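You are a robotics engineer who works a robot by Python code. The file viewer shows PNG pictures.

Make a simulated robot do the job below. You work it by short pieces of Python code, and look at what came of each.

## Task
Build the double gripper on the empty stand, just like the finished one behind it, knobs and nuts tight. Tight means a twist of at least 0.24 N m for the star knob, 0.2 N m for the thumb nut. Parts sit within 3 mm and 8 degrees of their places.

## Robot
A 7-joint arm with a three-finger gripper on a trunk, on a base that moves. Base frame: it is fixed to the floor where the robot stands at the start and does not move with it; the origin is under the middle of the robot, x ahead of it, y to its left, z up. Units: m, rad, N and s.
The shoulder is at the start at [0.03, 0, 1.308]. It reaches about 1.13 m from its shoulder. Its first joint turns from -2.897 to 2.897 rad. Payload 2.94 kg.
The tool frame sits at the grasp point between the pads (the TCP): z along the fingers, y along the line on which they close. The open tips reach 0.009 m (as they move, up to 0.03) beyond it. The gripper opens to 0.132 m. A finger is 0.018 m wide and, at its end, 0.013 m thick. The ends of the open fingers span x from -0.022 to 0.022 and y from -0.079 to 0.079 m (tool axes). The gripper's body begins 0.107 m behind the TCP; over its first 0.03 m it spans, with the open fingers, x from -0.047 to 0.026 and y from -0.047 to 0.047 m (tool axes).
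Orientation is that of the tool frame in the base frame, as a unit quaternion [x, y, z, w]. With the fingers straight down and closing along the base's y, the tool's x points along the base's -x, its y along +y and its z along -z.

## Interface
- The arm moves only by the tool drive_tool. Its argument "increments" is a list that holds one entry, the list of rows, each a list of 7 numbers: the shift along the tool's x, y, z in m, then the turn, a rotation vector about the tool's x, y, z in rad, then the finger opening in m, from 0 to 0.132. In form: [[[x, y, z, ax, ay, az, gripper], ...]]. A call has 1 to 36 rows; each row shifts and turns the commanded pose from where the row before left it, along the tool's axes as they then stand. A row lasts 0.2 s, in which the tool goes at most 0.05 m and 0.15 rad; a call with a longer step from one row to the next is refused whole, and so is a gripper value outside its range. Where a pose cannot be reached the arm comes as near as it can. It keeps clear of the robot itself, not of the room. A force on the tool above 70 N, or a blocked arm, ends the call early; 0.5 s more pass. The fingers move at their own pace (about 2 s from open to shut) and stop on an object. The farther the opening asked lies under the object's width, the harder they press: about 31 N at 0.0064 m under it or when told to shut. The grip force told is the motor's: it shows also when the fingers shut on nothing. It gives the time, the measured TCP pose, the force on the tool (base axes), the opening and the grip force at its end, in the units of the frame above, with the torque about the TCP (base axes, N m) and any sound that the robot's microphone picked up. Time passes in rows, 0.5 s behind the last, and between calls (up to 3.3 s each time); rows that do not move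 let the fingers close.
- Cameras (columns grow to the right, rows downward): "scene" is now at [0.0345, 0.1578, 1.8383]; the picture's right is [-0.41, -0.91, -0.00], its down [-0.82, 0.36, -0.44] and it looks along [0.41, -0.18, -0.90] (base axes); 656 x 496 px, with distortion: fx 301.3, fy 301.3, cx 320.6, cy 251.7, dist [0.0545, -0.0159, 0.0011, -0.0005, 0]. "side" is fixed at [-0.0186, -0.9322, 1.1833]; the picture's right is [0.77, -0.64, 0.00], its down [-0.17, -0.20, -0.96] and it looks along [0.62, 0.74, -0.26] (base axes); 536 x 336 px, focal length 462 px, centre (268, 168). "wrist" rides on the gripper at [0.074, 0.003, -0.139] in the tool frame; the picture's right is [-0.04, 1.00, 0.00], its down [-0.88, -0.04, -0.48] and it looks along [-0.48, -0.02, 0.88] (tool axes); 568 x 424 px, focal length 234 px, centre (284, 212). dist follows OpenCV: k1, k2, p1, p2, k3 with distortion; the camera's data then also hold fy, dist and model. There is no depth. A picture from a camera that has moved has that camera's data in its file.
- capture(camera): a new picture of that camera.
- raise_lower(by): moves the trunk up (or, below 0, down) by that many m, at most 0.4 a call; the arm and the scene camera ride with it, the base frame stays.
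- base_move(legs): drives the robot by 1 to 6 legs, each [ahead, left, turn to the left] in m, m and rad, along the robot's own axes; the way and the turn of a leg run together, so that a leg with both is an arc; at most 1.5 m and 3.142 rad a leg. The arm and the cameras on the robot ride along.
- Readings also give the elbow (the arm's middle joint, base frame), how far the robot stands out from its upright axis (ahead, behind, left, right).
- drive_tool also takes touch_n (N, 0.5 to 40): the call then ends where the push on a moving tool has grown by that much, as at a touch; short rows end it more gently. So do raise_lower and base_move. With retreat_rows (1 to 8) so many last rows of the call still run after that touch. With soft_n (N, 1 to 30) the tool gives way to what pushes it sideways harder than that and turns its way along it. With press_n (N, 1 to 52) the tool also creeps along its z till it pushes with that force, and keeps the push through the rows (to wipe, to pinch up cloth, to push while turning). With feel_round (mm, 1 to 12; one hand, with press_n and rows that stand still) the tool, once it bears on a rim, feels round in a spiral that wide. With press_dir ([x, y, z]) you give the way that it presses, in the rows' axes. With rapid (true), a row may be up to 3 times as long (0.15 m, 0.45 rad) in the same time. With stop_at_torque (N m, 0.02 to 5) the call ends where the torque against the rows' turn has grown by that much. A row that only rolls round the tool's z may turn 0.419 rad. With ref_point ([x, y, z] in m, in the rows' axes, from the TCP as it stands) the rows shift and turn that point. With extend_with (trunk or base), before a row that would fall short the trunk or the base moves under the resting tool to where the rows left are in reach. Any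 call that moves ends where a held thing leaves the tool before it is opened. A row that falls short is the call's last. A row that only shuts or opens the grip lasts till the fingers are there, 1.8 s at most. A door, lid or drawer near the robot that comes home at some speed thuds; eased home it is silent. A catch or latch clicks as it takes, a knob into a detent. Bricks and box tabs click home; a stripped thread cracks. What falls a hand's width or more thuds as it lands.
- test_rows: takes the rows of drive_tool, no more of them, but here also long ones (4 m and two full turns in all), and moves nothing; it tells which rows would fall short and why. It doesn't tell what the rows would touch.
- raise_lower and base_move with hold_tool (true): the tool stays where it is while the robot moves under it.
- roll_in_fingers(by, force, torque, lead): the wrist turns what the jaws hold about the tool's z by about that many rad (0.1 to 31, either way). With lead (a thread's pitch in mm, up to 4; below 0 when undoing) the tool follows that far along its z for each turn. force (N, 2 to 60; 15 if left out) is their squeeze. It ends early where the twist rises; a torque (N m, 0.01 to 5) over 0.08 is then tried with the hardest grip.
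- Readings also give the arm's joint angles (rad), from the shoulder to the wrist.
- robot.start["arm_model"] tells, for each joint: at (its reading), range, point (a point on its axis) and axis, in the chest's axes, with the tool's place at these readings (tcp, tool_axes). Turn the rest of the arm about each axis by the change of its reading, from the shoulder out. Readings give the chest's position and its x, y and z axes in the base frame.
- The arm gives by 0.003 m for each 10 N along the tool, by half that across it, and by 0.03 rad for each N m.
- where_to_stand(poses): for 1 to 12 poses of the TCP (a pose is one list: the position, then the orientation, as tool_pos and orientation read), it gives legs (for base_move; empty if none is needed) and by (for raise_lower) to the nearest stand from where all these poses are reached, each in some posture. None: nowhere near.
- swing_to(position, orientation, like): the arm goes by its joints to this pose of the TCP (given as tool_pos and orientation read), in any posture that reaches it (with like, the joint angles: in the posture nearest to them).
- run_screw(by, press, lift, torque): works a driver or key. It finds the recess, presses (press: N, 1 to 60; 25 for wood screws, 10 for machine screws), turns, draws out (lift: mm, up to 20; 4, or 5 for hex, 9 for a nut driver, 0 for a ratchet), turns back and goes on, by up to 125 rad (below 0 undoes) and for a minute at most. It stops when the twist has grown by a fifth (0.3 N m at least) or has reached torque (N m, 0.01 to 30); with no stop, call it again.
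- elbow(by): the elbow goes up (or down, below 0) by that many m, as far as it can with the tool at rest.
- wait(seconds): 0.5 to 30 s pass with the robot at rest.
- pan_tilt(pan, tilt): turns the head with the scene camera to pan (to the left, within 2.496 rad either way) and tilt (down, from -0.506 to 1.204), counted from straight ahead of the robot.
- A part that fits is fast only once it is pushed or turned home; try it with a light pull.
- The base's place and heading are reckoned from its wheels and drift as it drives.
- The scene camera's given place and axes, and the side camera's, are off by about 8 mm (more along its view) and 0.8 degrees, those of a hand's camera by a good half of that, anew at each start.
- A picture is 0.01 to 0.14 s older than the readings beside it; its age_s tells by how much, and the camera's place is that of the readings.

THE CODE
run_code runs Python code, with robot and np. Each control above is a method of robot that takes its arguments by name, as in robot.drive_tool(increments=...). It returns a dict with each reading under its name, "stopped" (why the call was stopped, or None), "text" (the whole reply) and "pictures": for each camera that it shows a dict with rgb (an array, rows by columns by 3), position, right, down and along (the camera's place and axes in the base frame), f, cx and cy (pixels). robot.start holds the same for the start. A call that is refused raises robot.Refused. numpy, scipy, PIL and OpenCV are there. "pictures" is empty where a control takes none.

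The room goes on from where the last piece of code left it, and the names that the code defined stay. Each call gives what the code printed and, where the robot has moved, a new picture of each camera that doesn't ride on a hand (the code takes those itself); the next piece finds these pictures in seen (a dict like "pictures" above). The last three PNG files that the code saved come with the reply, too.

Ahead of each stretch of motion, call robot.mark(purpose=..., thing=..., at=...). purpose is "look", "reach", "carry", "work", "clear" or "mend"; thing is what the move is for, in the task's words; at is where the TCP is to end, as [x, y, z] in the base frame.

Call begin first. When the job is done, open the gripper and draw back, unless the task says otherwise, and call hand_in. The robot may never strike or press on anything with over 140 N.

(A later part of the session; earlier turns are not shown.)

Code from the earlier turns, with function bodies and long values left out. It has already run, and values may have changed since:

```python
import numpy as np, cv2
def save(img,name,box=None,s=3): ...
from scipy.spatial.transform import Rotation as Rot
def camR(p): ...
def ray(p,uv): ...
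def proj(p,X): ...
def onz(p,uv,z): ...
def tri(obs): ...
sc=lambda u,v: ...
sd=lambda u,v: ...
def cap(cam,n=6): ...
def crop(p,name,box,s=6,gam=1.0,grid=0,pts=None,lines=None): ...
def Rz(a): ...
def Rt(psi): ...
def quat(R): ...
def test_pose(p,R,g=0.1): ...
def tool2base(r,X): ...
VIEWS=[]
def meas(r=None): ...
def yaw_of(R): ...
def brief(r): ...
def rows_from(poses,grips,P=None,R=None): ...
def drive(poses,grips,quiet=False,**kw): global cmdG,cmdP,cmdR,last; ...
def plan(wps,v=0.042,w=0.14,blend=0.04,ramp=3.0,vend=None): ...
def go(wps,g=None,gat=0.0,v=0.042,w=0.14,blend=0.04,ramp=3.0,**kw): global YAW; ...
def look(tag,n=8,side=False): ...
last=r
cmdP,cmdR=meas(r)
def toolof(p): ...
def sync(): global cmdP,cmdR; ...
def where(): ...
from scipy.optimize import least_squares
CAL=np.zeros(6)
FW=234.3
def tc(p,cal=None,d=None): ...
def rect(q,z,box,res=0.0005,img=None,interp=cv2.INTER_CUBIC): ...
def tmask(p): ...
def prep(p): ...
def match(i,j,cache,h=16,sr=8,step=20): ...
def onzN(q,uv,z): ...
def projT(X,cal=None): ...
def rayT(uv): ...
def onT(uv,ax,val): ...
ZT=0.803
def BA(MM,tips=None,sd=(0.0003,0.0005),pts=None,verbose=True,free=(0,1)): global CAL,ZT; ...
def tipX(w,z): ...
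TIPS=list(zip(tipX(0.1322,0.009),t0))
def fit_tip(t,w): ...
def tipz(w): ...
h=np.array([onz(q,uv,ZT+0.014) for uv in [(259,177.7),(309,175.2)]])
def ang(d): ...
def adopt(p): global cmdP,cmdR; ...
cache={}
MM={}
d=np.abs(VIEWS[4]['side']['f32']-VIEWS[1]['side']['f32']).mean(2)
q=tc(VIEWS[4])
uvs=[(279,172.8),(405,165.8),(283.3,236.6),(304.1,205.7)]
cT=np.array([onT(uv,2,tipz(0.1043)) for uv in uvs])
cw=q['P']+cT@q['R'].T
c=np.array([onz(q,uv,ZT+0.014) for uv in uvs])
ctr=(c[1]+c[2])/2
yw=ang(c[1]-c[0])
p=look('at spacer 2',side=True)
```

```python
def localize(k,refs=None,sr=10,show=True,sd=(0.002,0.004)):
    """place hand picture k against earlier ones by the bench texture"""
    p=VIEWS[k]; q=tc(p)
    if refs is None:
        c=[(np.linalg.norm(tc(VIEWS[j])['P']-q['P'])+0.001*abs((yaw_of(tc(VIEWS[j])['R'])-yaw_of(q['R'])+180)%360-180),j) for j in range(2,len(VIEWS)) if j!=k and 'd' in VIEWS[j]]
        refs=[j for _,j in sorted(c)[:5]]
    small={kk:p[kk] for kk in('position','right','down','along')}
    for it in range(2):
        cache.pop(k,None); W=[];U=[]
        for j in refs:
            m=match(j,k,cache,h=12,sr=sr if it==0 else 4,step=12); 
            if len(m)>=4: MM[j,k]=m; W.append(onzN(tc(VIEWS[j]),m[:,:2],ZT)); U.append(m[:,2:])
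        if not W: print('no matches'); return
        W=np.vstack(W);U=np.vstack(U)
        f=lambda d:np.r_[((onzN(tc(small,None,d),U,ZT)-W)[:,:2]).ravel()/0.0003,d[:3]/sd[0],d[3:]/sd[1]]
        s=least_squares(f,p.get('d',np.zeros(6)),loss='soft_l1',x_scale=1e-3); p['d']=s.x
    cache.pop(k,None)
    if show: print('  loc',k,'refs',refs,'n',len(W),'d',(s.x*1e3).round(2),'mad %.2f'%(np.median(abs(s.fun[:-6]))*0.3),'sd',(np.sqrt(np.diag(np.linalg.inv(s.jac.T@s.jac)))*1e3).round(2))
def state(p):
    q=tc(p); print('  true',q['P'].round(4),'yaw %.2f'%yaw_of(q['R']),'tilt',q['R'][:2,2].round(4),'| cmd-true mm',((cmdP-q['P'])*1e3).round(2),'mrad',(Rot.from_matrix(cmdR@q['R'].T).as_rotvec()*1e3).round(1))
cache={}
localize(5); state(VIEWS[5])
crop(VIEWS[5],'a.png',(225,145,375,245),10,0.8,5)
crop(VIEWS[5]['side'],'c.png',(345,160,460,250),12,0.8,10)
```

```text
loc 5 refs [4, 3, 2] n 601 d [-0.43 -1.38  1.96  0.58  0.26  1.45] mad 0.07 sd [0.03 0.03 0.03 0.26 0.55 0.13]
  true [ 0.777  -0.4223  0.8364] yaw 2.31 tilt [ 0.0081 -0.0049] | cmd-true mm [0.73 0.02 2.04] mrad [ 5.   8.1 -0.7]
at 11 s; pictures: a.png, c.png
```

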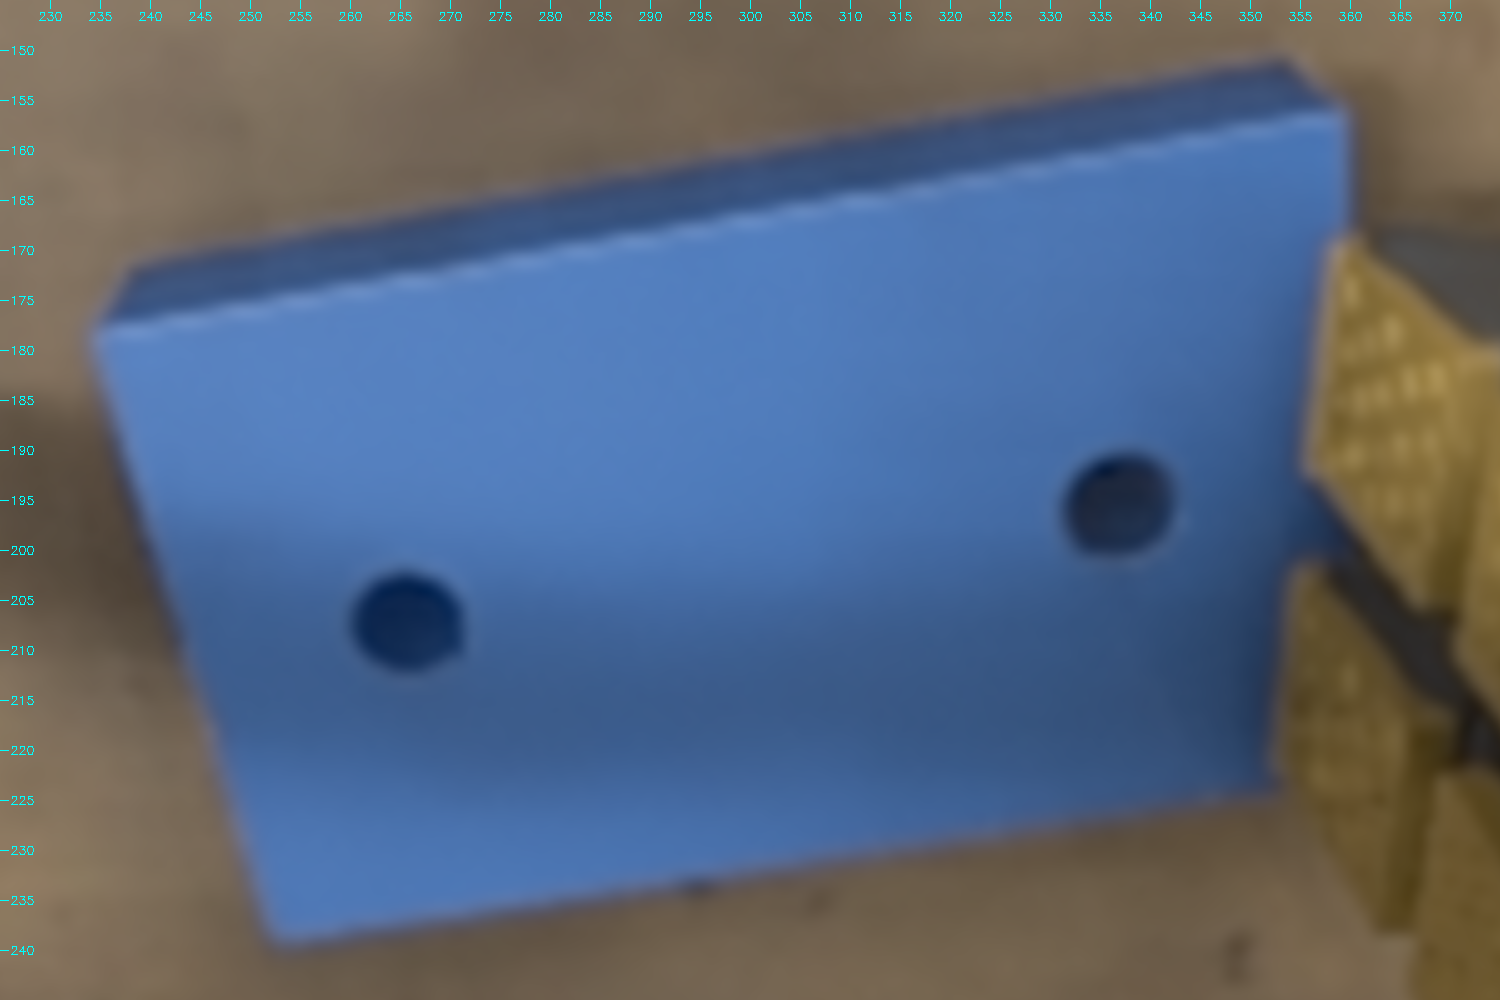

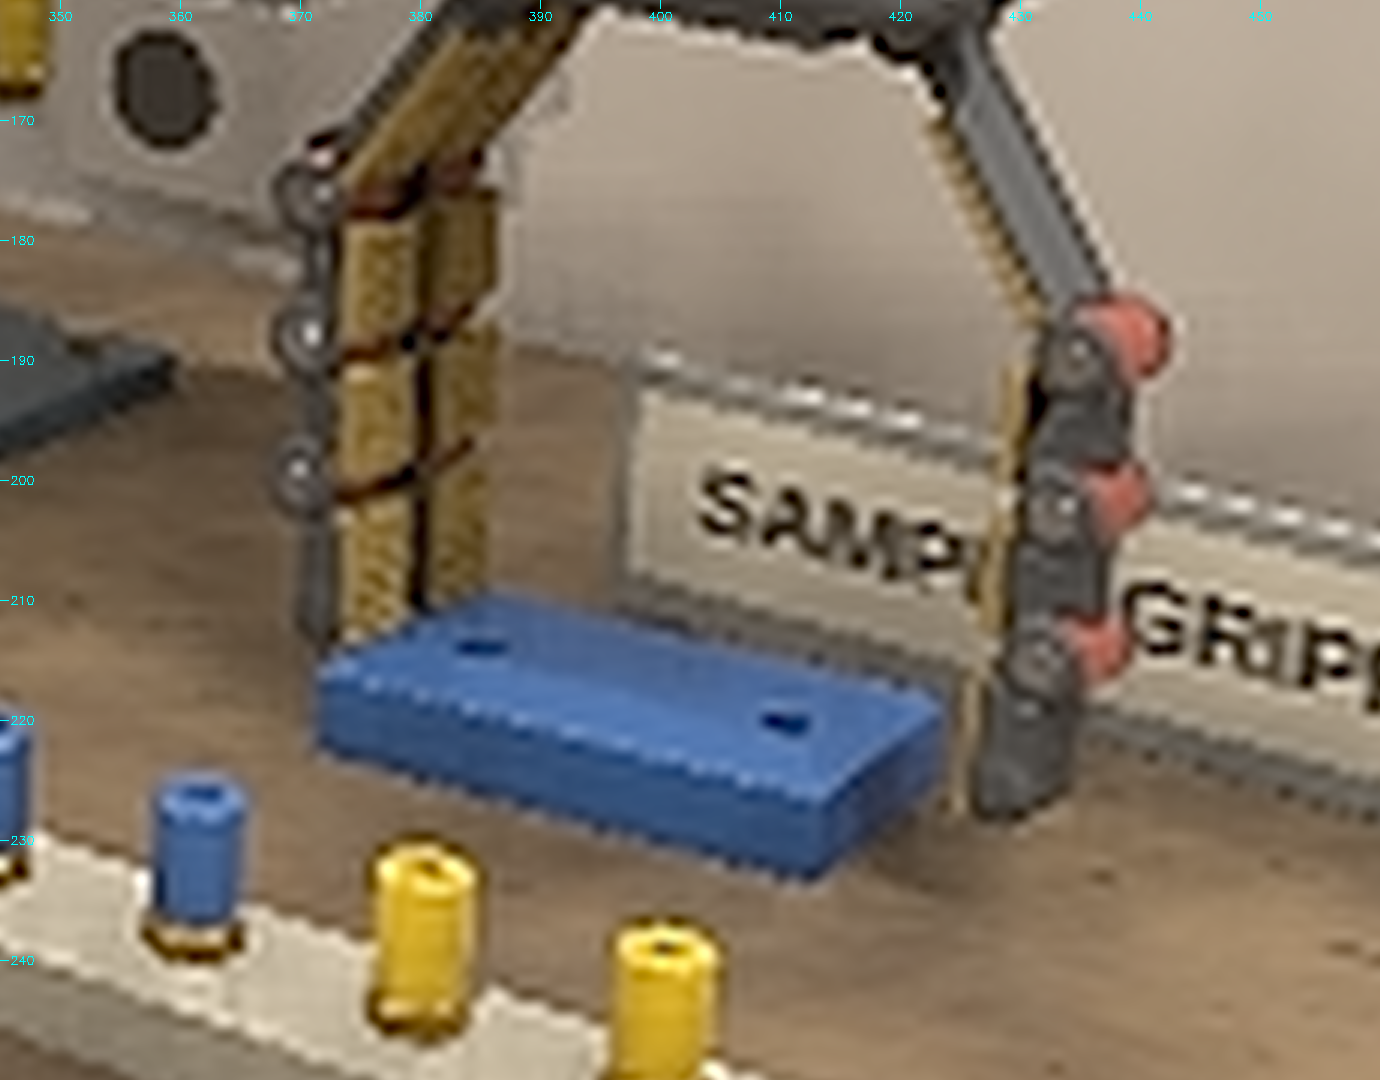

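```python
q=tc(VIEWS[5])
c=np.array([onz(q,uv,ZT+0.014) for uv in [(234.2,178),(359.8,156),(252.2,239.8),(265.8,207.1),(336.8,195.4)]]); print(c.round(4),np.linalg.norm(c[1]-c[0]),np.linalg.norm(c[2]-c[0]),np.linalg.norm(c[4]-c[3]))
ctr=(c[3]+c[4])/2; yw=ang(c[4]-c[3]); print(ctr,yw,ang(c[1]-c[0]))
def adopt(p,load=False):
    global cmdP,cmdR
    state(p); q=tc(p); cmdP,cmdR=q['P'].copy(),q['R'].copy()
    if load:
        cmdP=cmdP-np.array(last['wrist_force'])*[0.00015,0.00015,0.0003]; cmdR=Rot.from_rotvec(-0.03*np.array(last['wrist_torque'])).as_matrix()@cmdR
adopt(VIEWS[5],True)
a,_=plan([(cmdP+[0,0,0.010],cmdR)],v=0.01,ramp=1.0)
P0_,R0_=cmdP,cmdR; cmdP,cmdR=a[-1]
b,_=plan([([ctr[0],ctr[1],cmdP[2]+0.002],yw)],v=0.01,w=0.08,ramp=1.5); cmdP,cmdR=b[-1]
c_,_=plan([([ctr[0],ctr[1],ZT+0.0295],yw)],v=0.008,ramp=1.5); cmdP,cmdR=P0_,R0_
print(len(a),len(b),len(c_))
drive(a+b+c_,[0.108]*len(a)+[0.114]*(len(b)+len(c_))); YAW=yw
p=look('at spacer 3'); localize(6); state(p)
save(p['rgb'],'a.png',None,2.5)
```

```text
[[ 0.7613 -0.4587  0.8134]
 [ 0.7446 -0.3679  0.8134]
 [ 0.8172 -0.4488  0.8134]
 [ 0.7856 -0.436   0.8134]
 [ 0.7753 -0.3809  0.8134]] 0.09236693157974547 0.05672564898870742 0.05612539230000836
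[ 0.78042001 -0.40845731  0.81342433] 10.609730649563385 10.40358250018269
  true [ 0.777  -0.4223  0.8364] yaw 2.31 tilt [ 0.0081 -0.0049] | cmd-true mm [0.73 0.02 2.04] mrad [ 5.   8.1 -0.7]
3 4 4
t 13.0 pos [ 0.7804 -0.4072  0.8256] yaw 10.55 tilt [-0.0062  0.0014] F [-0.4, -0.9, -0.5] T [0.0, -0.04, -0.01] w 0.1142 gf 0.0 stop None
   cmd-meas mm [ 0.  -1.3  3.3] rot [-0.0014 -0.0062  0.001 ] j [0.353, 1.138, 0.384, 0.86, 0.0, 0.757, -0.536] chest [0.0569, -0.1509, 1.3067]
   > joints allow a turn about the tool's z of: [3.491, -2.443]
view 6 at spacer 3 cam in tool [ 0.072   0.0036 -0.1402] [-0.3817 -0.4005  1.5797]
  loc 6 refs [5, 4, 3, 2] n 763 d [-1.73 -0.45  0.17  0.84 -0.91  1.36] mad 0.06 sd [0.02 0.02 0.03 0.26 0.44 0.12]
  true [ 0.7807 -0.4069  0.827 ] yaw 10.48 tilt [-0.0043  0.0024] | cmd-true mm [-0.25 -1.54  1.91] mrad [-2.4 -4.3  2.3]
at 13 s; pictures: scene, side, a.png
```

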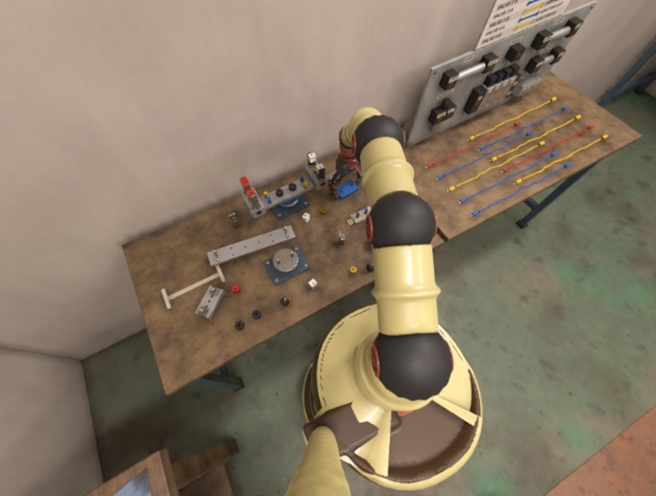

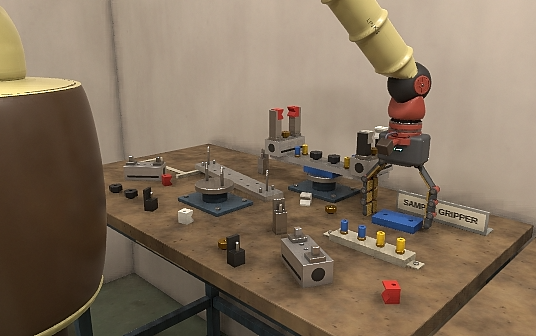

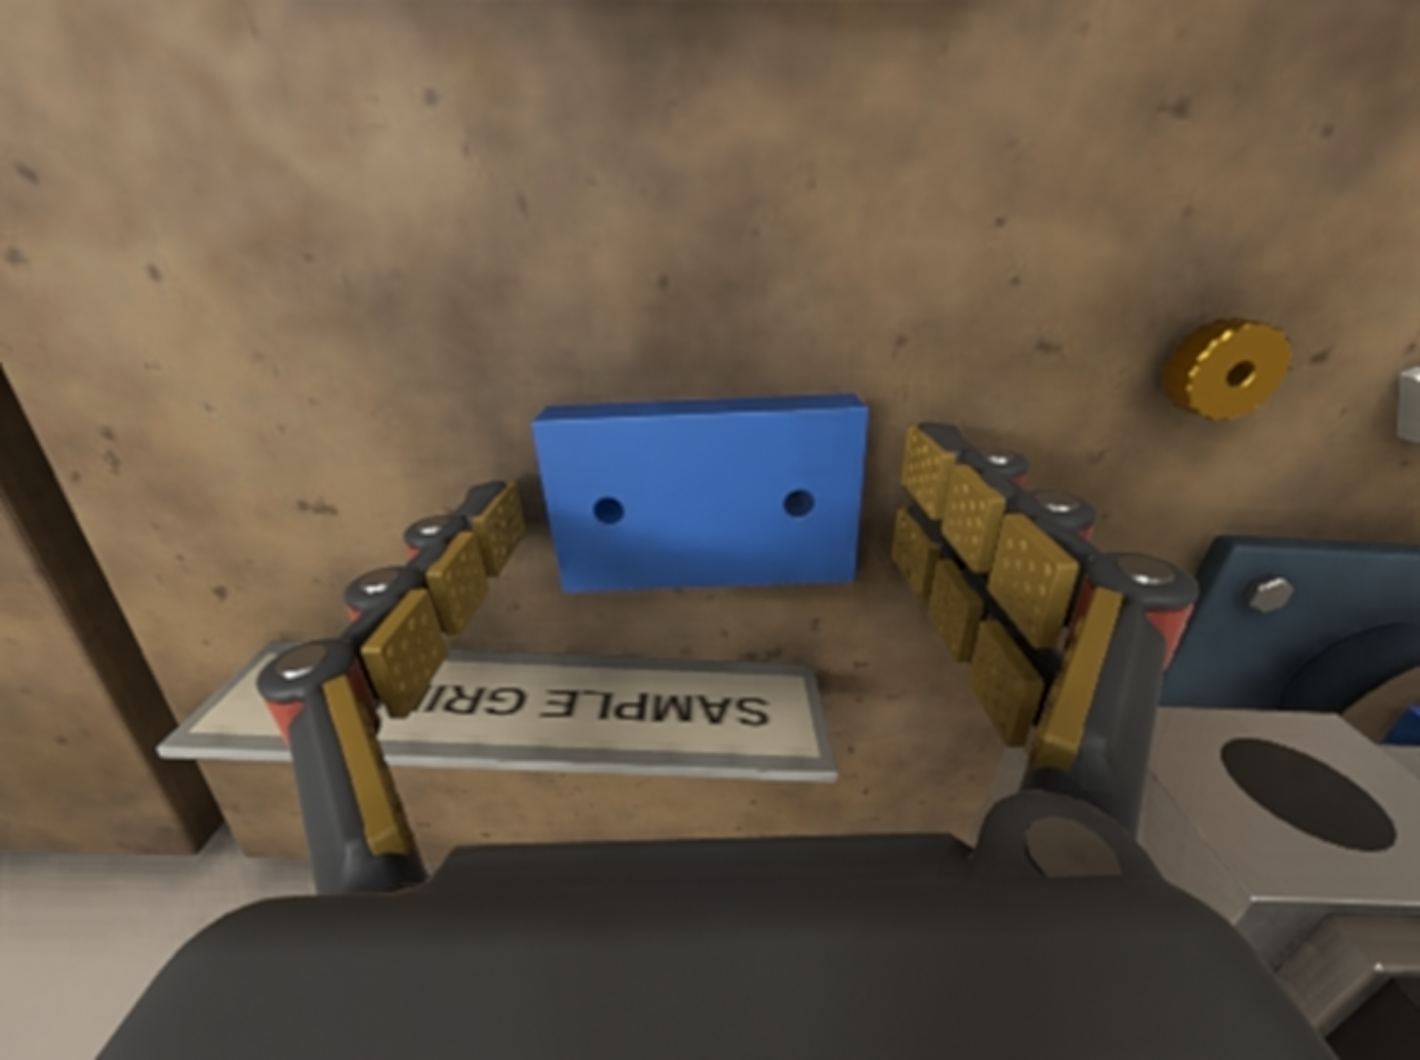

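```python
robot.mark(purpose='reach',thing='blue spacer plate',at=[0.78,-0.408,0.829])
P=cmdP+[0,-0.001,0.0015]
drive([(P,cmdR),(P,cmdR),(P,cmdR)],[0.1,0.084,0.084])
p=look('spacer gripped'); localize(7); state(p)
crop(p,'b.png',(195,140,365,250),8,0.8,5)
```

```text
t 14.9 pos [ 0.7803 -0.4076  0.8296] yaw 10.33 tilt [-0.0062  0.0015] F [-1.4, 0.1, 1.4] T [0.03, -0.09, -0.01] w 0.0919 gf 30.6 stop None
   cmd-meas mm [ 0.1 -1.9  0.8] rot [-0.0014 -0.0062  0.0049] j [0.354, 1.134, 0.384, 0.862, 0.0, 0.763, -0.538] chest [0.0565, -0.1509, 1.3067]
   > mean force: [0.18, -0.06, 0.8]
   > joints allow a turn about the tool's z of: [3.491, -2.443]
view 7 spacer gripped cam in tool [ 0.073   0.0034 -0.137 ] [-0.3825 -0.3992  1.5774]
  loc 7 refs [6, 5, 4, 3, 2] n 1122 d [-0.85 -1.31  2.02  0.89 -0.4   1.97] mad 0.05 sd [0.01 0.02 0.02 0.17 0.26 0.09]
  true [ 0.7804 -0.4082  0.8296] yaw 10.44 tilt [-0.0051  0.0031] | cmd-true mm [-0.01 -1.27  0.78] mrad [-3.1 -5.1  3. ]
at 15 s; pictures: scene, side, b.png
```

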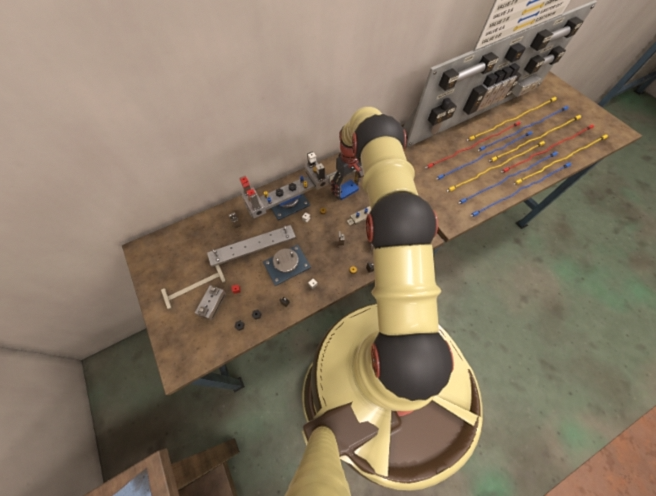

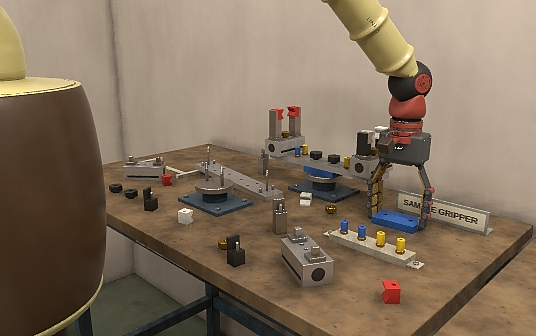

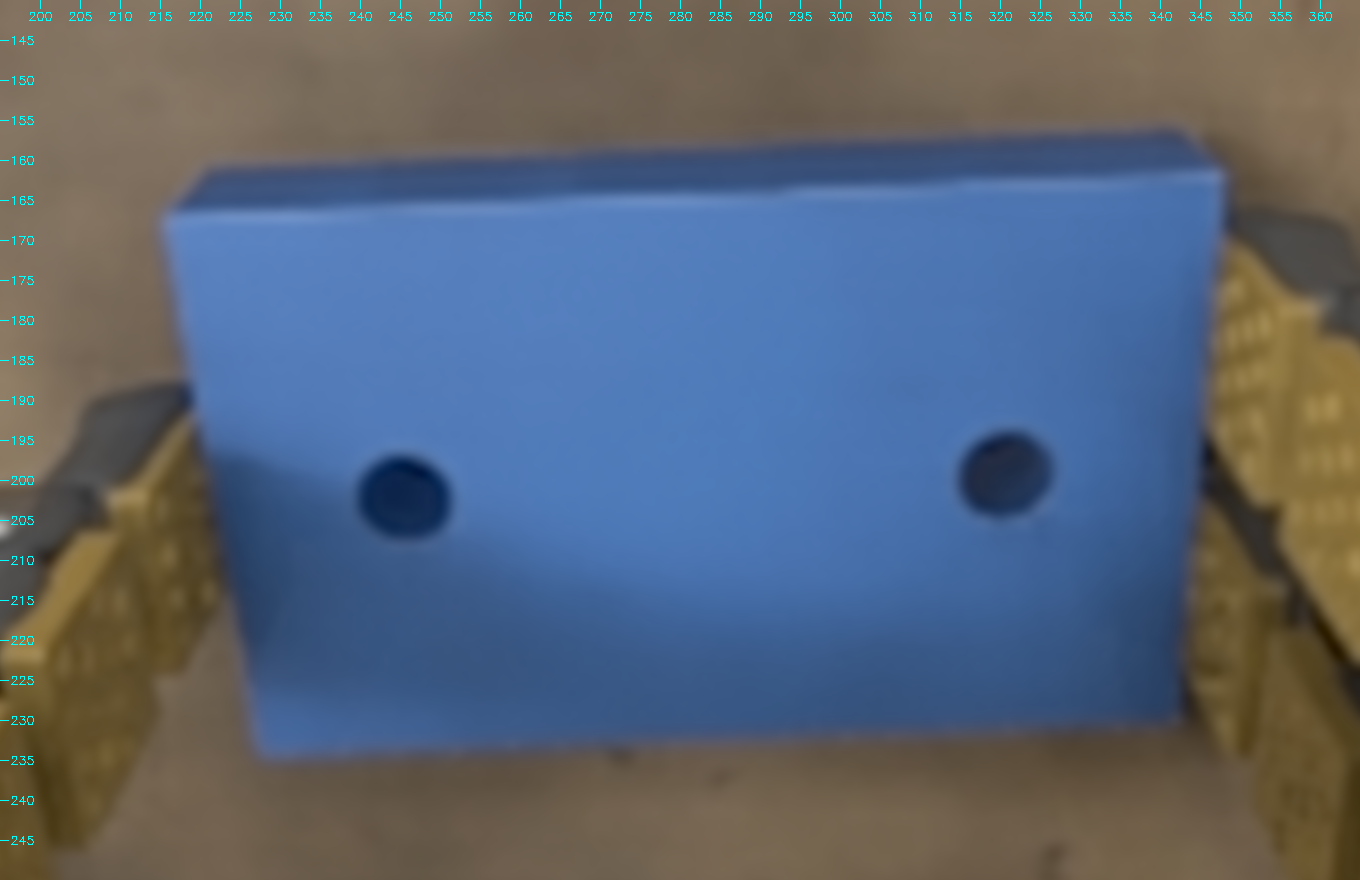

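```python
robot.mark(purpose='carry',thing='blue spacer plate',at=[0.552,-0.058,0.88])
adopt(VIEWS[7])
go([([0.779,-0.408,0.90],10.4),([0.68,-0.36,0.975],8),([0.60,-0.2,0.985],6)],blend=0.05)
p=look('way2',side=True); localize(8,refs=[2,3,6]); state(p)
save(p['rgb'],'a.png',None,2.5)
```

```text
true [ 0.7804 -0.4082  0.8296] yaw 10.44 tilt [-0.0051  0.0031] | cmd-true mm [-0.01 -1.27  0.78] mrad [-3.1 -5.1  3. ]
t 18.2 pos [ 0.5977 -0.2003  0.9841] yaw 5.96 tilt [-0.004  -0.0002] F [-0.2, 0.5, -2.5] T [0.01, 0.0, 0.01] w 0.0919 gf 30.2 stop None
   cmd-meas mm [2.3 0.3 0.9] rot [ 0.0002 -0.004   0.0007] j [0.099, 0.344, 0.668, 1.641, -0.002, 0.489, -0.206] chest [0.054, -0.147, 1.3067]
   > joints allow a turn about the tool's z of: [3.142, -2.793]
view 8 way2 cam in tool [ 0.0724  0.0029 -0.1395] [-0.383  -0.3993  1.5743]
  loc 8 refs [2, 3, 6] n 839 d [-0.52 -1.27  0.01 -0.05 -0.67 -1.21] mad 0.12 sd [0.05 0.04 0.07 0.22 0.21 0.08]
  true [ 0.5989 -0.2013  0.9847] yaw 6.06 tilt [-0.002 -0.   ] | cmd-true mm [1.09 1.25 0.28] mrad [ 0. -2. -1.]
at 18 s; pictures: scene, side, a.png
```

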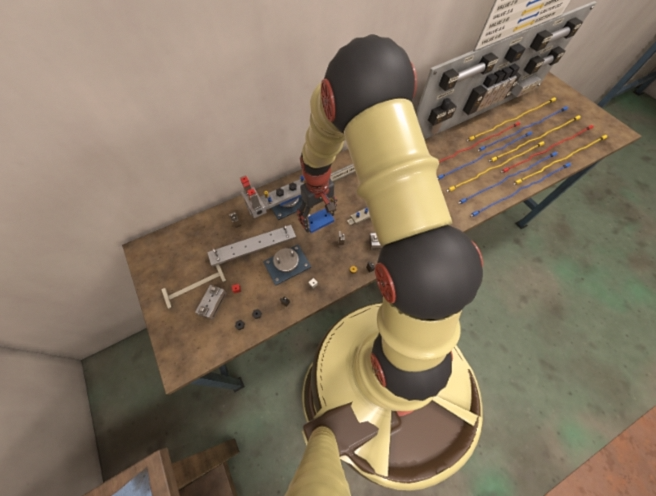

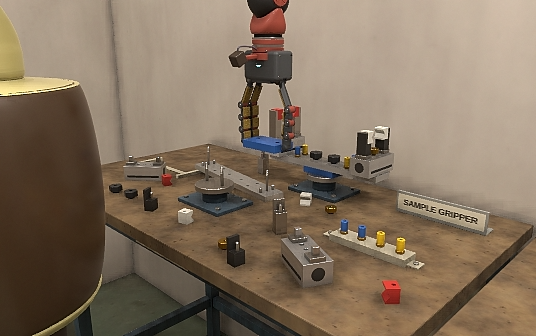

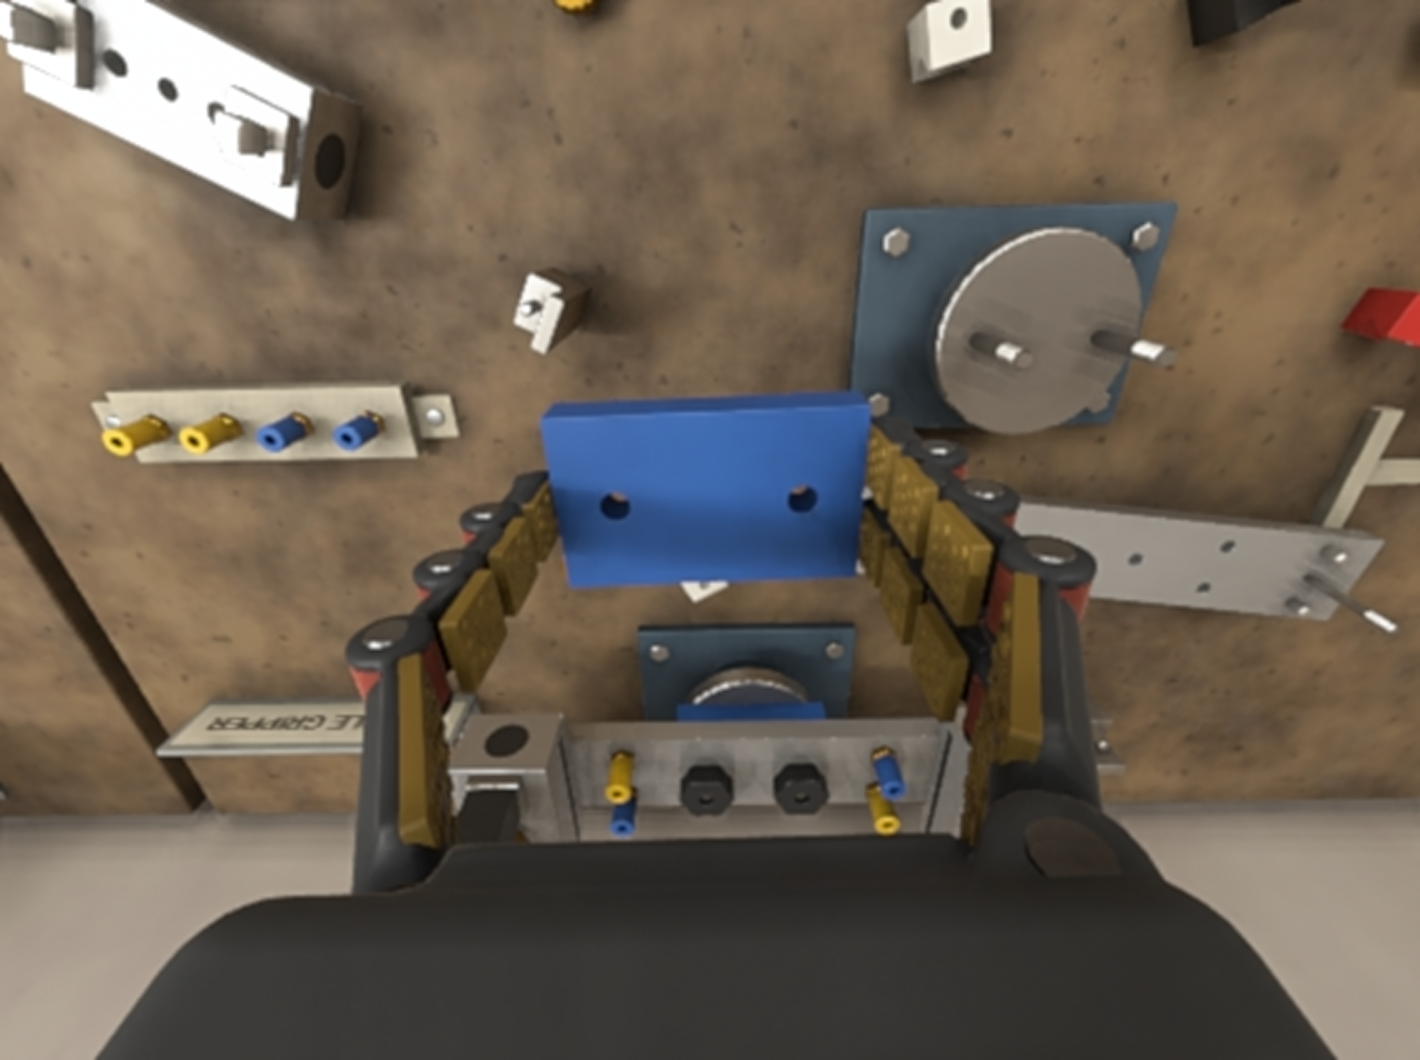

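```python
crop(VIEWS[8],'b.png',(335,75,485,185),10,0.8,5)
adopt(VIEWS[8])
go([([0.574,-0.062,0.965],5)])
p=look('over stand',side=True); localize(9,refs=[2,8]); state(p)
save(p['rgb'],'a.png',None,2.5)
crop(p,'c.png',(205,75,365,245),7,0.8,5)
```

```text
true [ 0.5989 -0.2013  0.9847] yaw 6.06 tilt [-0.002 -0.   ] | cmd-true mm [1.09 1.25 0.28] mrad [ 0. -2. -1.]
t 20.0 pos [ 0.5735 -0.0617  0.9629] yaw 5.16 tilt [0.002  0.0001] F [-1.3, -0.1, -1.9] T [0.01, -0.02, -0.01] w 0.0919 gf 30.6 stop None
   cmd-meas mm [ 0.5 -0.3  2.1] rot [-0.0001  0.002  -0.0028] j [-0.173, 0.339, 0.709, 1.676, 0.002, 0.412, 0.082] chest [0.0546, -0.1468, 1.3065]
   > joints allow a turn about the tool's z of: [2.793, -2.967]
view 9 over stand cam in tool [ 0.0746  0.004  -0.1394] [-0.3822 -0.4     1.5787]
  loc 9 refs [2, 8] n 925 d [ 0.06 -2.87 -0.47  1.22 -2.45 -0.36] mad 0.11 sd [0.03 0.02 0.02 0.05 0.12 0.05]
  true [ 0.5731 -0.0636  0.963 ] yaw 5.05 tilt [0.0055 0.0017] | cmd-true mm [0.94 1.65 2.04] mrad [-1.7  5.5 -0.8]
at 20 s; pictures: scene, side, b.png, a.png, c.png
```

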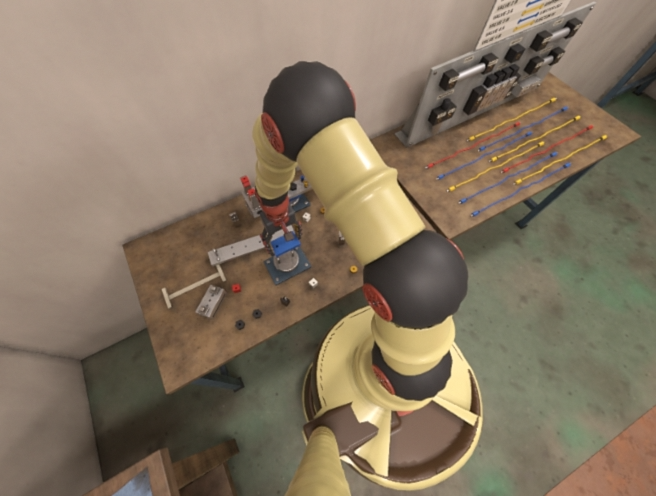

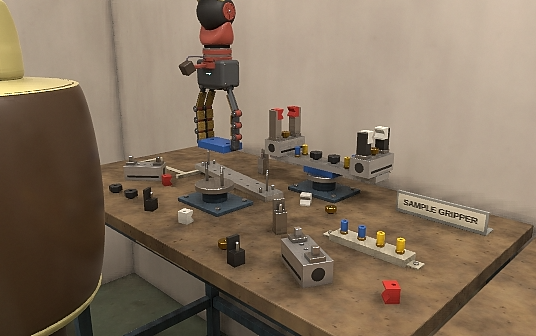

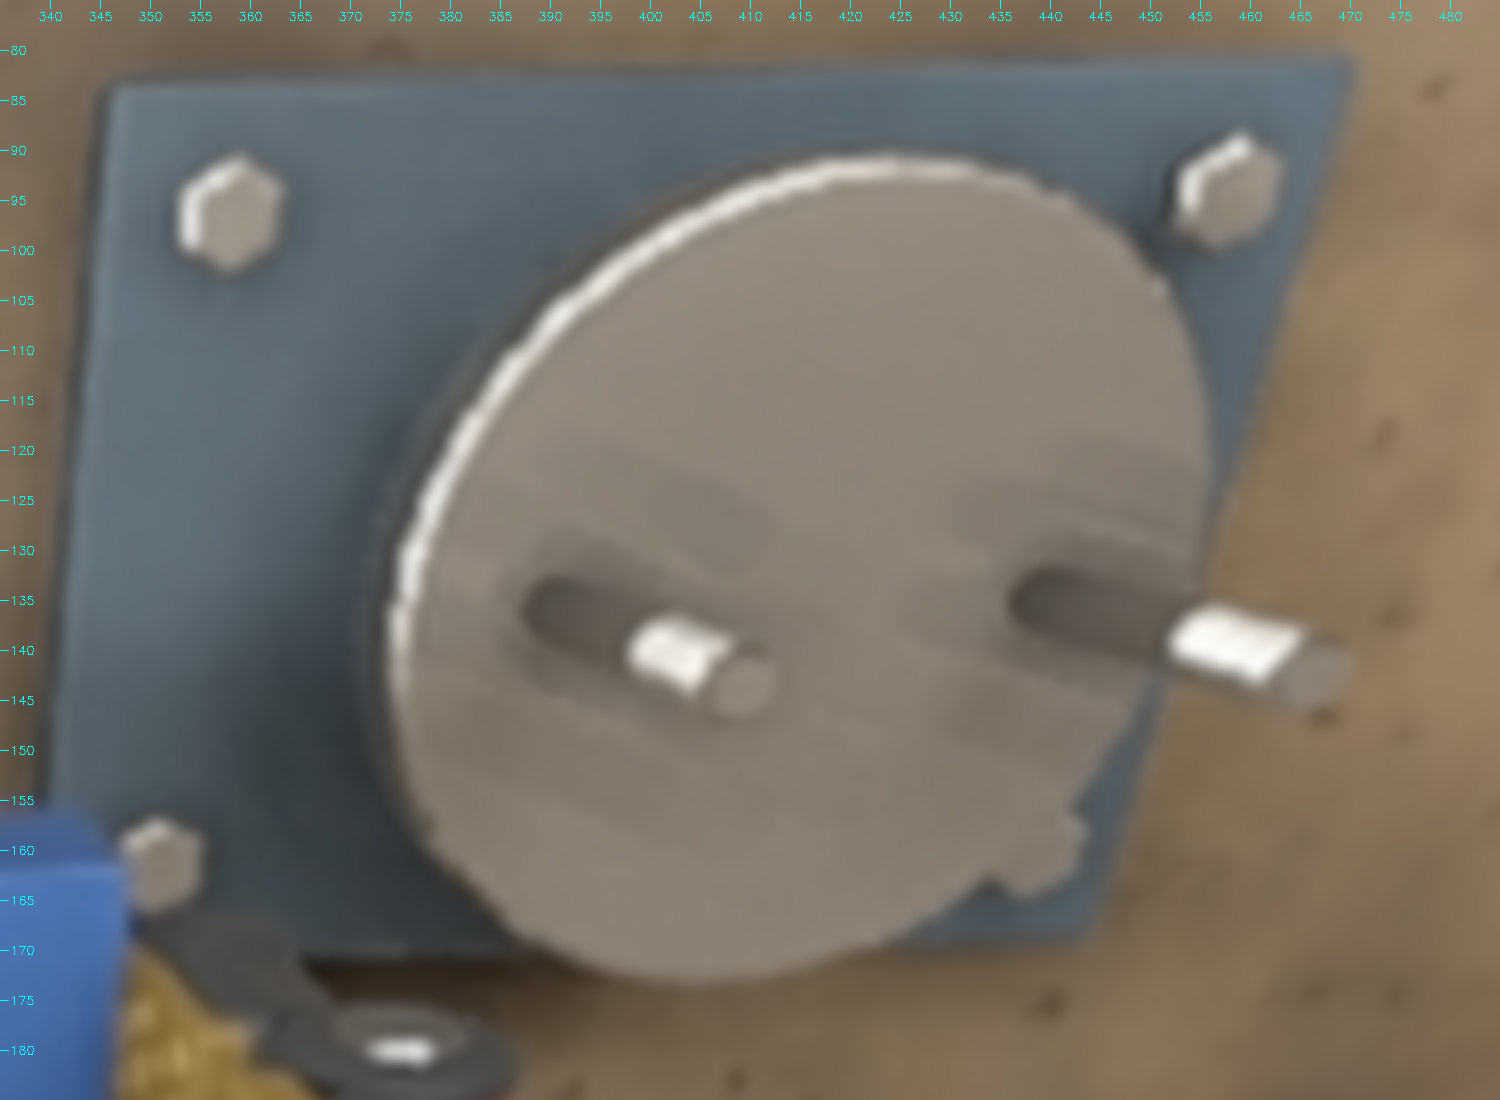

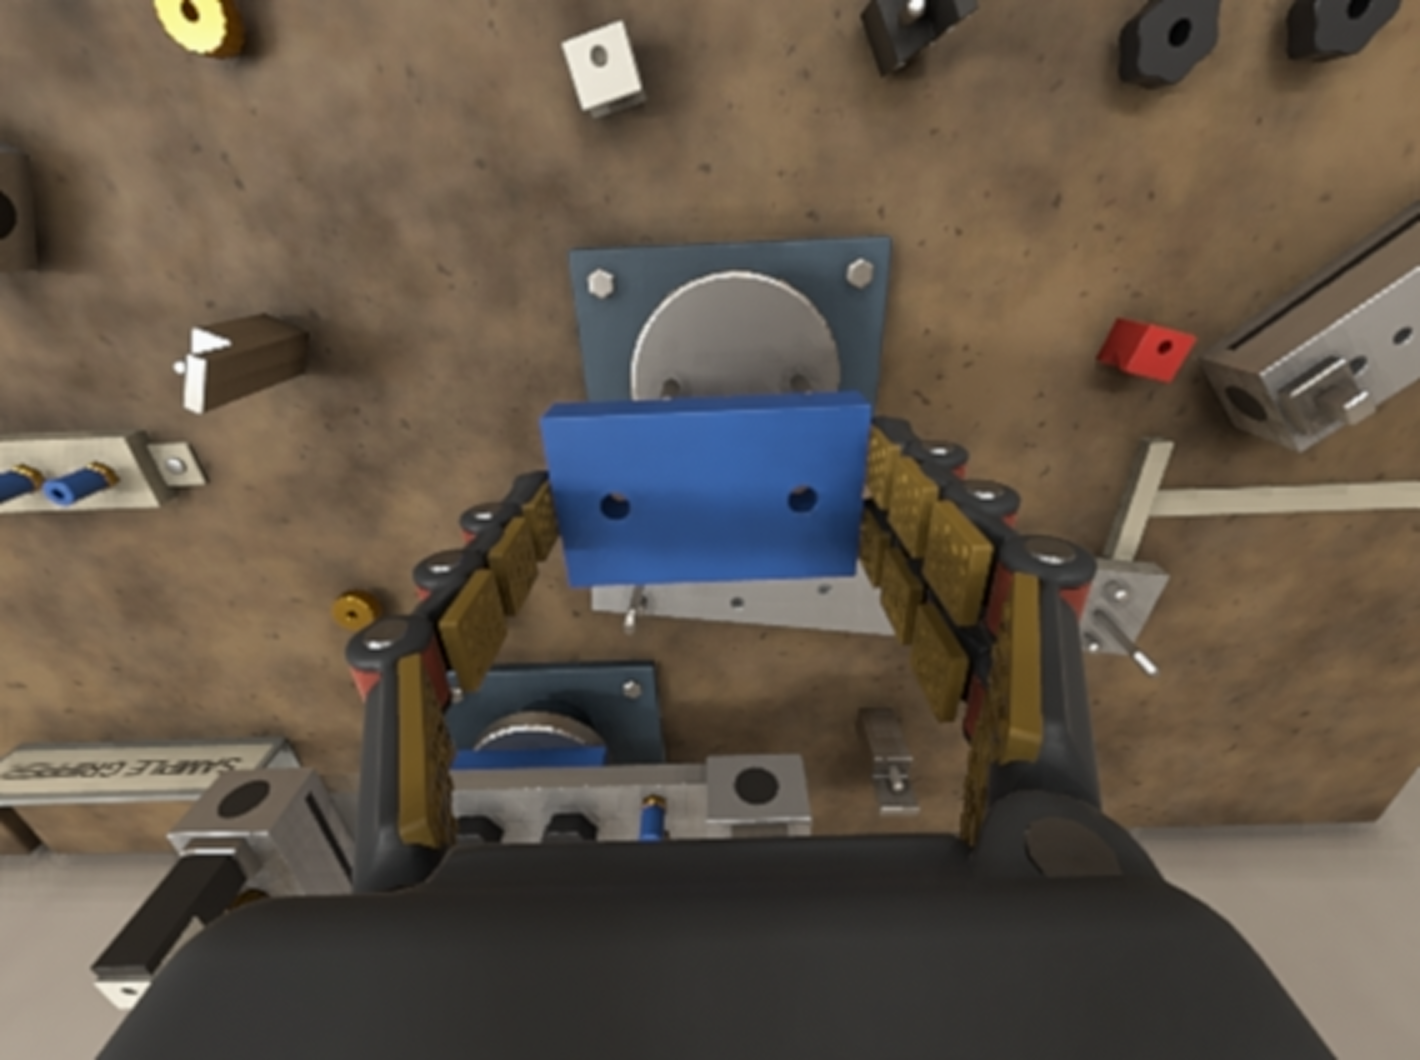

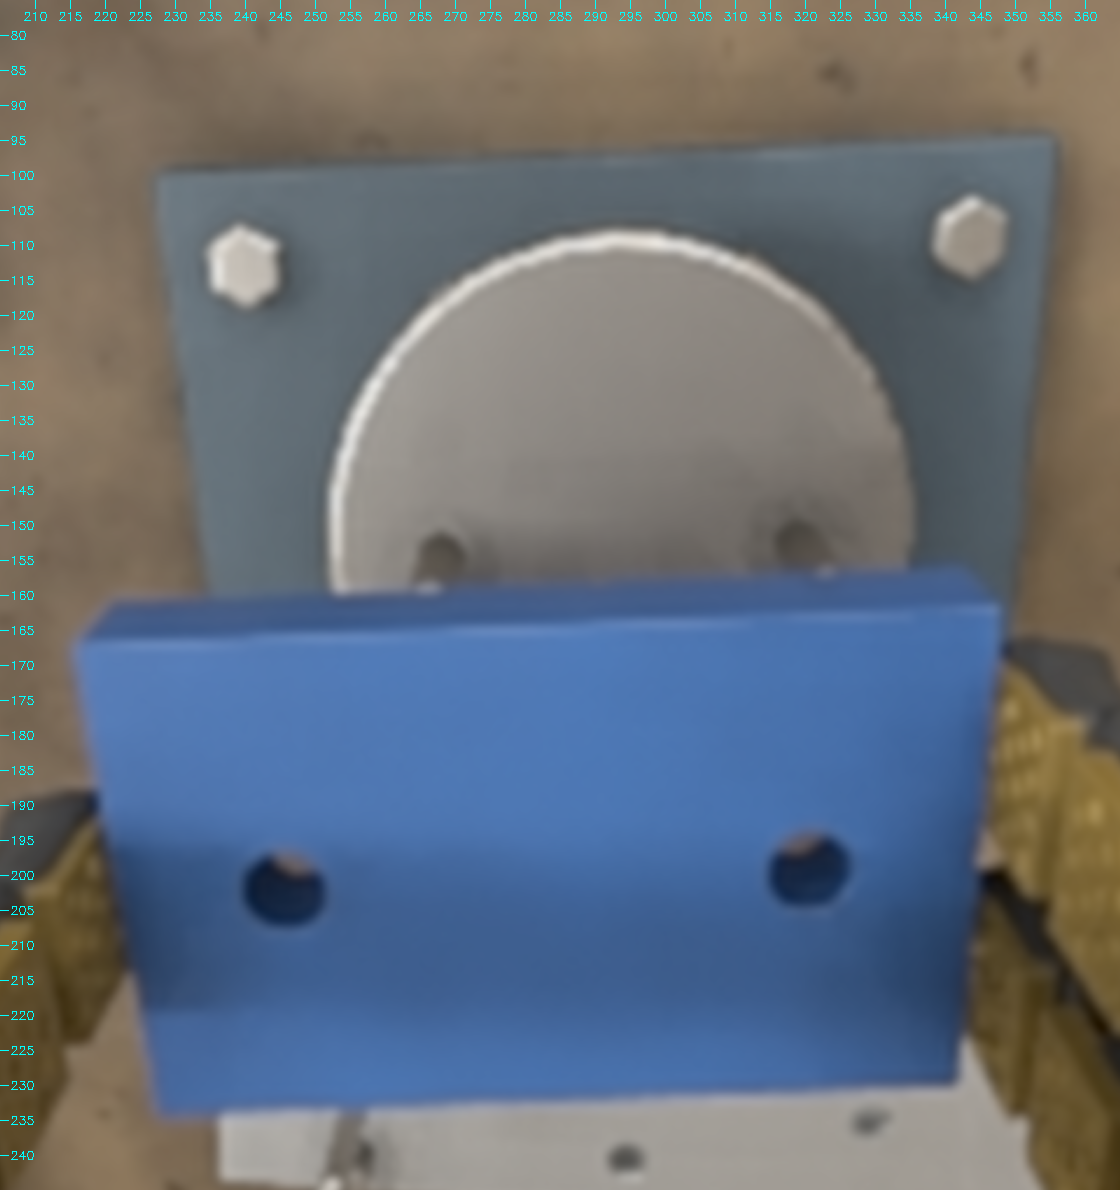

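```python
from scipy.sparse import lil_matrix
SM=lambda p:{kk:p[kk] for kk in('position','right','down','along')}
def BA(ids=None,sd=(0.001,0.0015),free=(0,1),maxn=120,verbose=True,fixcal=False,extra=None):
    global CAL,ZT
    pairs={ij:m[np.linspace(0,len(m)-1,min(len(m),maxn)).astype(int)] for ij,m in MM.items() if len(m)>=4 and (ids is None or (ij[0] in ids and ij[1] in ids))}
    ids=sorted({k for ij in pairs for k in ij}); ix={k:7+6*n for n,k in enumerate(ids)}
    TX=np.array([t[0] for t in TIPS]); TU=np.array([t[1] for t in TIPS]); cal0=CAL.copy()
    def res(x):
        cal=x[:6]; z=x[6]
        Q={k:tc(SM(VIEWS[k]),cal,x[ix[k]:ix[k]+6]) for k in ids}; out=[]
        for (i,j),m in pairs.items():
            a=onzN(Q[i],m[:,:2],z); b=onzN(Q[j],m[:,2:],z)
            s=(np.linalg.norm(a-Q[i]['position'],axis=1)+np.linalg.norm(b-Q[j]['position'],axis=1))/2/FW*0.22
            e=((a-b)[:,:2]/s[:,None]).ravel(); out.append(np.sign(e)*np.sqrt(2*(np.sqrt(1+e*e)-1)))
        out.append(((projT(TX,cal)-TU)/0.6).ravel())
        out.append(np.r_[cal[:3]/0.004,cal[3:]/0.008] if not fixcal else (cal-cal0)/1e-6)
        for k in ids:
            d=x[ix[k]:ix[k]+6]; out.append(d/(np.repeat(sd,3) if k not in free else 0.005))
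        return np.concatenate(out)
    x0=np.r_[CAL,ZT,np.concatenate([VIEWS[k].get('d',np.zeros(6)) for k in ids])]
    n=len(res(x0)); S=np.zeros((n,len(x0)),bool); S[:,:7]=True; r=0
    for (i,j),m in pairs.items():
        S[r:r+2*len(m),ix[i]:ix[i]+6]=True; S[r:r+2*len(m),ix[j]:ix[j]+6]=True; r+=2*len(m)
    r+=TU.size+6
    for k in ids: S[r:r+6,ix[k]:ix[k]+6]=True; r+=6
    from scipy.optimize._numdiff import approx_derivative,group_columns
    from scipy.sparse import csr_matrix
    S=csr_matrix(S); G=group_columns(S); x=x0
    for it in range(8):
        f=res(x); J=approx_derivative(res,x,abs_step=1e-7,method='2-point',sparsity=(S,G),f0=f); H=(J.T@J).toarray()
        dx=-np.linalg.solve(H,J.T@f); x=x+dx
        if abs(dx).max()<5e-6: break
    print('CAL',(x[:6]*1e3).round(2),'ZT %.4f'%x[6],'sd',(np.sqrt(np.diag(np.linalg.inv(H)))[:7]*1e3).round(2),'rms %.2f'%np.sqrt(np.mean(f**2)),'it',it)
    D=[]
    for k in ids:
        VIEWS[k]['d']=x[ix[k]:ix[k]+6].copy(); D.append(VIEWS[k]['d'])
        if verbose: print(k,VIEWS[k]['tag'],(VIEWS[k]['d']*1e3).round(2))
    print('d rms',(np.sqrt(np.mean(np.array(D)[2:]**2,0))*1e3).round(2))
    CAL=x[:6].copy(); ZT=x[6]; cache.clear()
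BA()
Q8,Q9=tc(VIEWS[8]),tc(VIEWS[9])
for k,(a,b) in {'A':((358.2,96.3),(239.8,113)),'B':((458.2,94.2),(343.6,108.8)),'footR':((390.8,136.2),(268,154.5)),'footL':((439.6,135.2),(319.2,152.7)),'cornerA':((345.8,83.3),(227.2,99.6)),'cornerB':((470.6,80.5),(355.9,94))}.items():
    X,e=tri([(Q8,a),(Q9,b)]); print(k,X.round(4),round(X[2]-ZT,4),e)
    if k=='A': zs=X[2]
print('C',onz(Q8,(351,161.6),zs),'D',onz(Q8,(439.5,160.3),zs))
for z in (0.885,0.89,0.895): print(onz(Q8,(409.2,143.3),z).round(4),onz(Q8,(466.5,142.3),z).round(4))
```

```text
CAL [ 1.23  0.38 -3.93 -1.15  9.33 -2.79] ZT 0.7974 sd [0.28 0.25 0.43 0.59 0.64 1.64 0.71] rms 0.63 it 3
0 start [-1.04  2.38 -1.89  4.92 -2.87 -1.32]
1 after base [ 0.76 -0.19  1.91  1.8   1.34  1.09]
2 way1 [ 0.22 -0.16 -0.5  -1.68 -0.58 -2.13]
3 over spacer [ 0.83  0.53 -1.26  0.63  0.65  0.62]
4 at spacer [-0.13  0.06  0.72 -0.22  1.12  0.81]
5 at spacer 2 [ 0.49 -0.66  1.    0.24  0.7   0.86]
6 at spacer 3 [-0.77  0.31 -0.81  0.39 -0.56  0.82]
7 spacer gripped [ 0.12 -0.56  1.04  0.42 -0.08  1.42]
8 way2 [-0.41  0.63  0.18 -0.56  0.33 -1.56]
9 over stand [ 0.04  0.13 -0.2   0.48 -1.1  -0.71]
d rms [0.47 0.44 0.8  0.72 0.72 1.22]
A [ 0.5266 -0.1131  0.8121] 0.0147 [array([0. , 0.1]), array([-0. , -0.1])]
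B [0.5164 0.0063 0.8127] 0.0153 [array([-0.,  0.]), array([-0., -0.])]
footR [ 0.5642 -0.0776  0.8489] 0.0516 [array([-0. , -0.3]), array([0.1, 0.3])]
footL [ 0.5596 -0.0215  0.8482] 0.0508 [array([-0. , -0.2]), array([0. , 0.2])]
cornerA [ 0.5136 -0.1287  0.8034] 0.006 [array([0. , 0.1]), array([-0. , -0.1])]
cornerB [0.5008 0.0193 0.8064] 0.009 [array([ 0. , -0.1]), array([0. , 0.1])]
C [ 0.60643828 -0.10588507  0.8121352 ] D [0.59675938 0.01434946 0.8121352 ]
[ 0.5649 -0.0732  0.885 ] [ 0.5602 -0.0156  0.885 ]
[ 0.5641 -0.0759  0.89  ] [ 0.5594 -0.0194  0.89  ]
[ 0.5633 -0.0786  0.895 ] [ 0.5587 -0.0233  0.895 ]
at 20 s; pictures: none, as the robot has not moved
```

```python
def blob(p,uv,r,dark=True,ch=None,show=False):
    """centre of a round spot: ellipse through the half-level edge found along rays"""
    a=p['f32'].mean(2) if ch is None else ch(p['f32']); c=np.array(uv,float)
    from scipy.ndimage import map_coordinates
    for it in range(3):
        E=[]
        for t in np.arange(0,2*np.pi,np.pi/24):
            s=np.arange(r*0.5,r*1.6,0.1); d=np.array([np.cos(t),np.sin(t)]); X=c+s[:,None]*d
            g=np.gradient(map_coordinates(a,[X[:,1],X[:,0]],order=3))*(1 if dark else -1); i=g.argmax(); E.append(np.r_[X[i],g[i]])
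        E=np.array(E); W=np.sqrt(np.clip(E[:,2]/np.median(E[:,2]),0,1))
        def f(x):
            d=E[:,:2]-x[:2]; t=np.arctan2(d[:,1],d[:,0]); return W*(np.hypot(*d.T)-x[2]-x[3]*np.cos(2*t)-x[4]*np.sin(2*t))
        s=least_squares(f,np.r_[c,r,0,0],loss='cauchy',f_scale=0.2); c=s.x[:2]
    if show: print('   blob',s.x.round(2),'mad %.2f'%np.median(abs(s.fun)))
    return c
bl=lambda a:a[...,2]
h7=[blob(VIEWS[7],uv,5.5,ch=bl,show=True) for uv in((245.6,202.1),(320.7,199.3))]
h9=[blob(VIEWS[9],uv,5.5,ch=bl,show=True) for uv in((245.6,202.1),(320.7,199.3))]
q7=tc(VIEWS[7]); hw=np.array([onz(q7,uv,ZT+0.014) for uv in h7]); print(np.linalg.norm(hw[1]-hw[0]),((hw-q7['P'])@q7['R']).round(4))
for z in (0.016,0.017,0.018): hT=np.array([onT(uv,2,z) for uv in h9]); print(hT.round(4),np.linalg.norm(hT[1]-hT[0]))
```

```text
blob [2.4553e+02 2.0226e+02 5.5100e+00 3.4000e-01 2.3000e-01] mad 0.03
   blob [ 3.2062e+02  1.9931e+02  5.5600e+00  3.0000e-01 -3.0000e-01] mad 0.04
   blob [2.4556e+02 2.0224e+02 5.5100e+00 3.2000e-01 1.9000e-01] mad 0.06
   blob [ 3.2053e+02  1.9932e+02  5.4900e+00  2.8000e-01 -2.7000e-01] mad 0.08
0.05674074249213131 [[-0.0002 -0.0284  0.0172]
 [-0.0001  0.0284  0.0174]]
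[[ 0.0004 -0.0281  0.016 ]
 [ 0.0006  0.0281  0.016 ]] 0.05620097055817995
[[-0.0001 -0.0283  0.017 ]
 [ 0.0001  0.0282  0.017 ]] 0.056554594882062284
[[-0.0005 -0.0285  0.018 ]
 [-0.0004  0.0284  0.018 ]] 0.05690821920594461
at 20 s; pictures: none, as the robot has not moved
```

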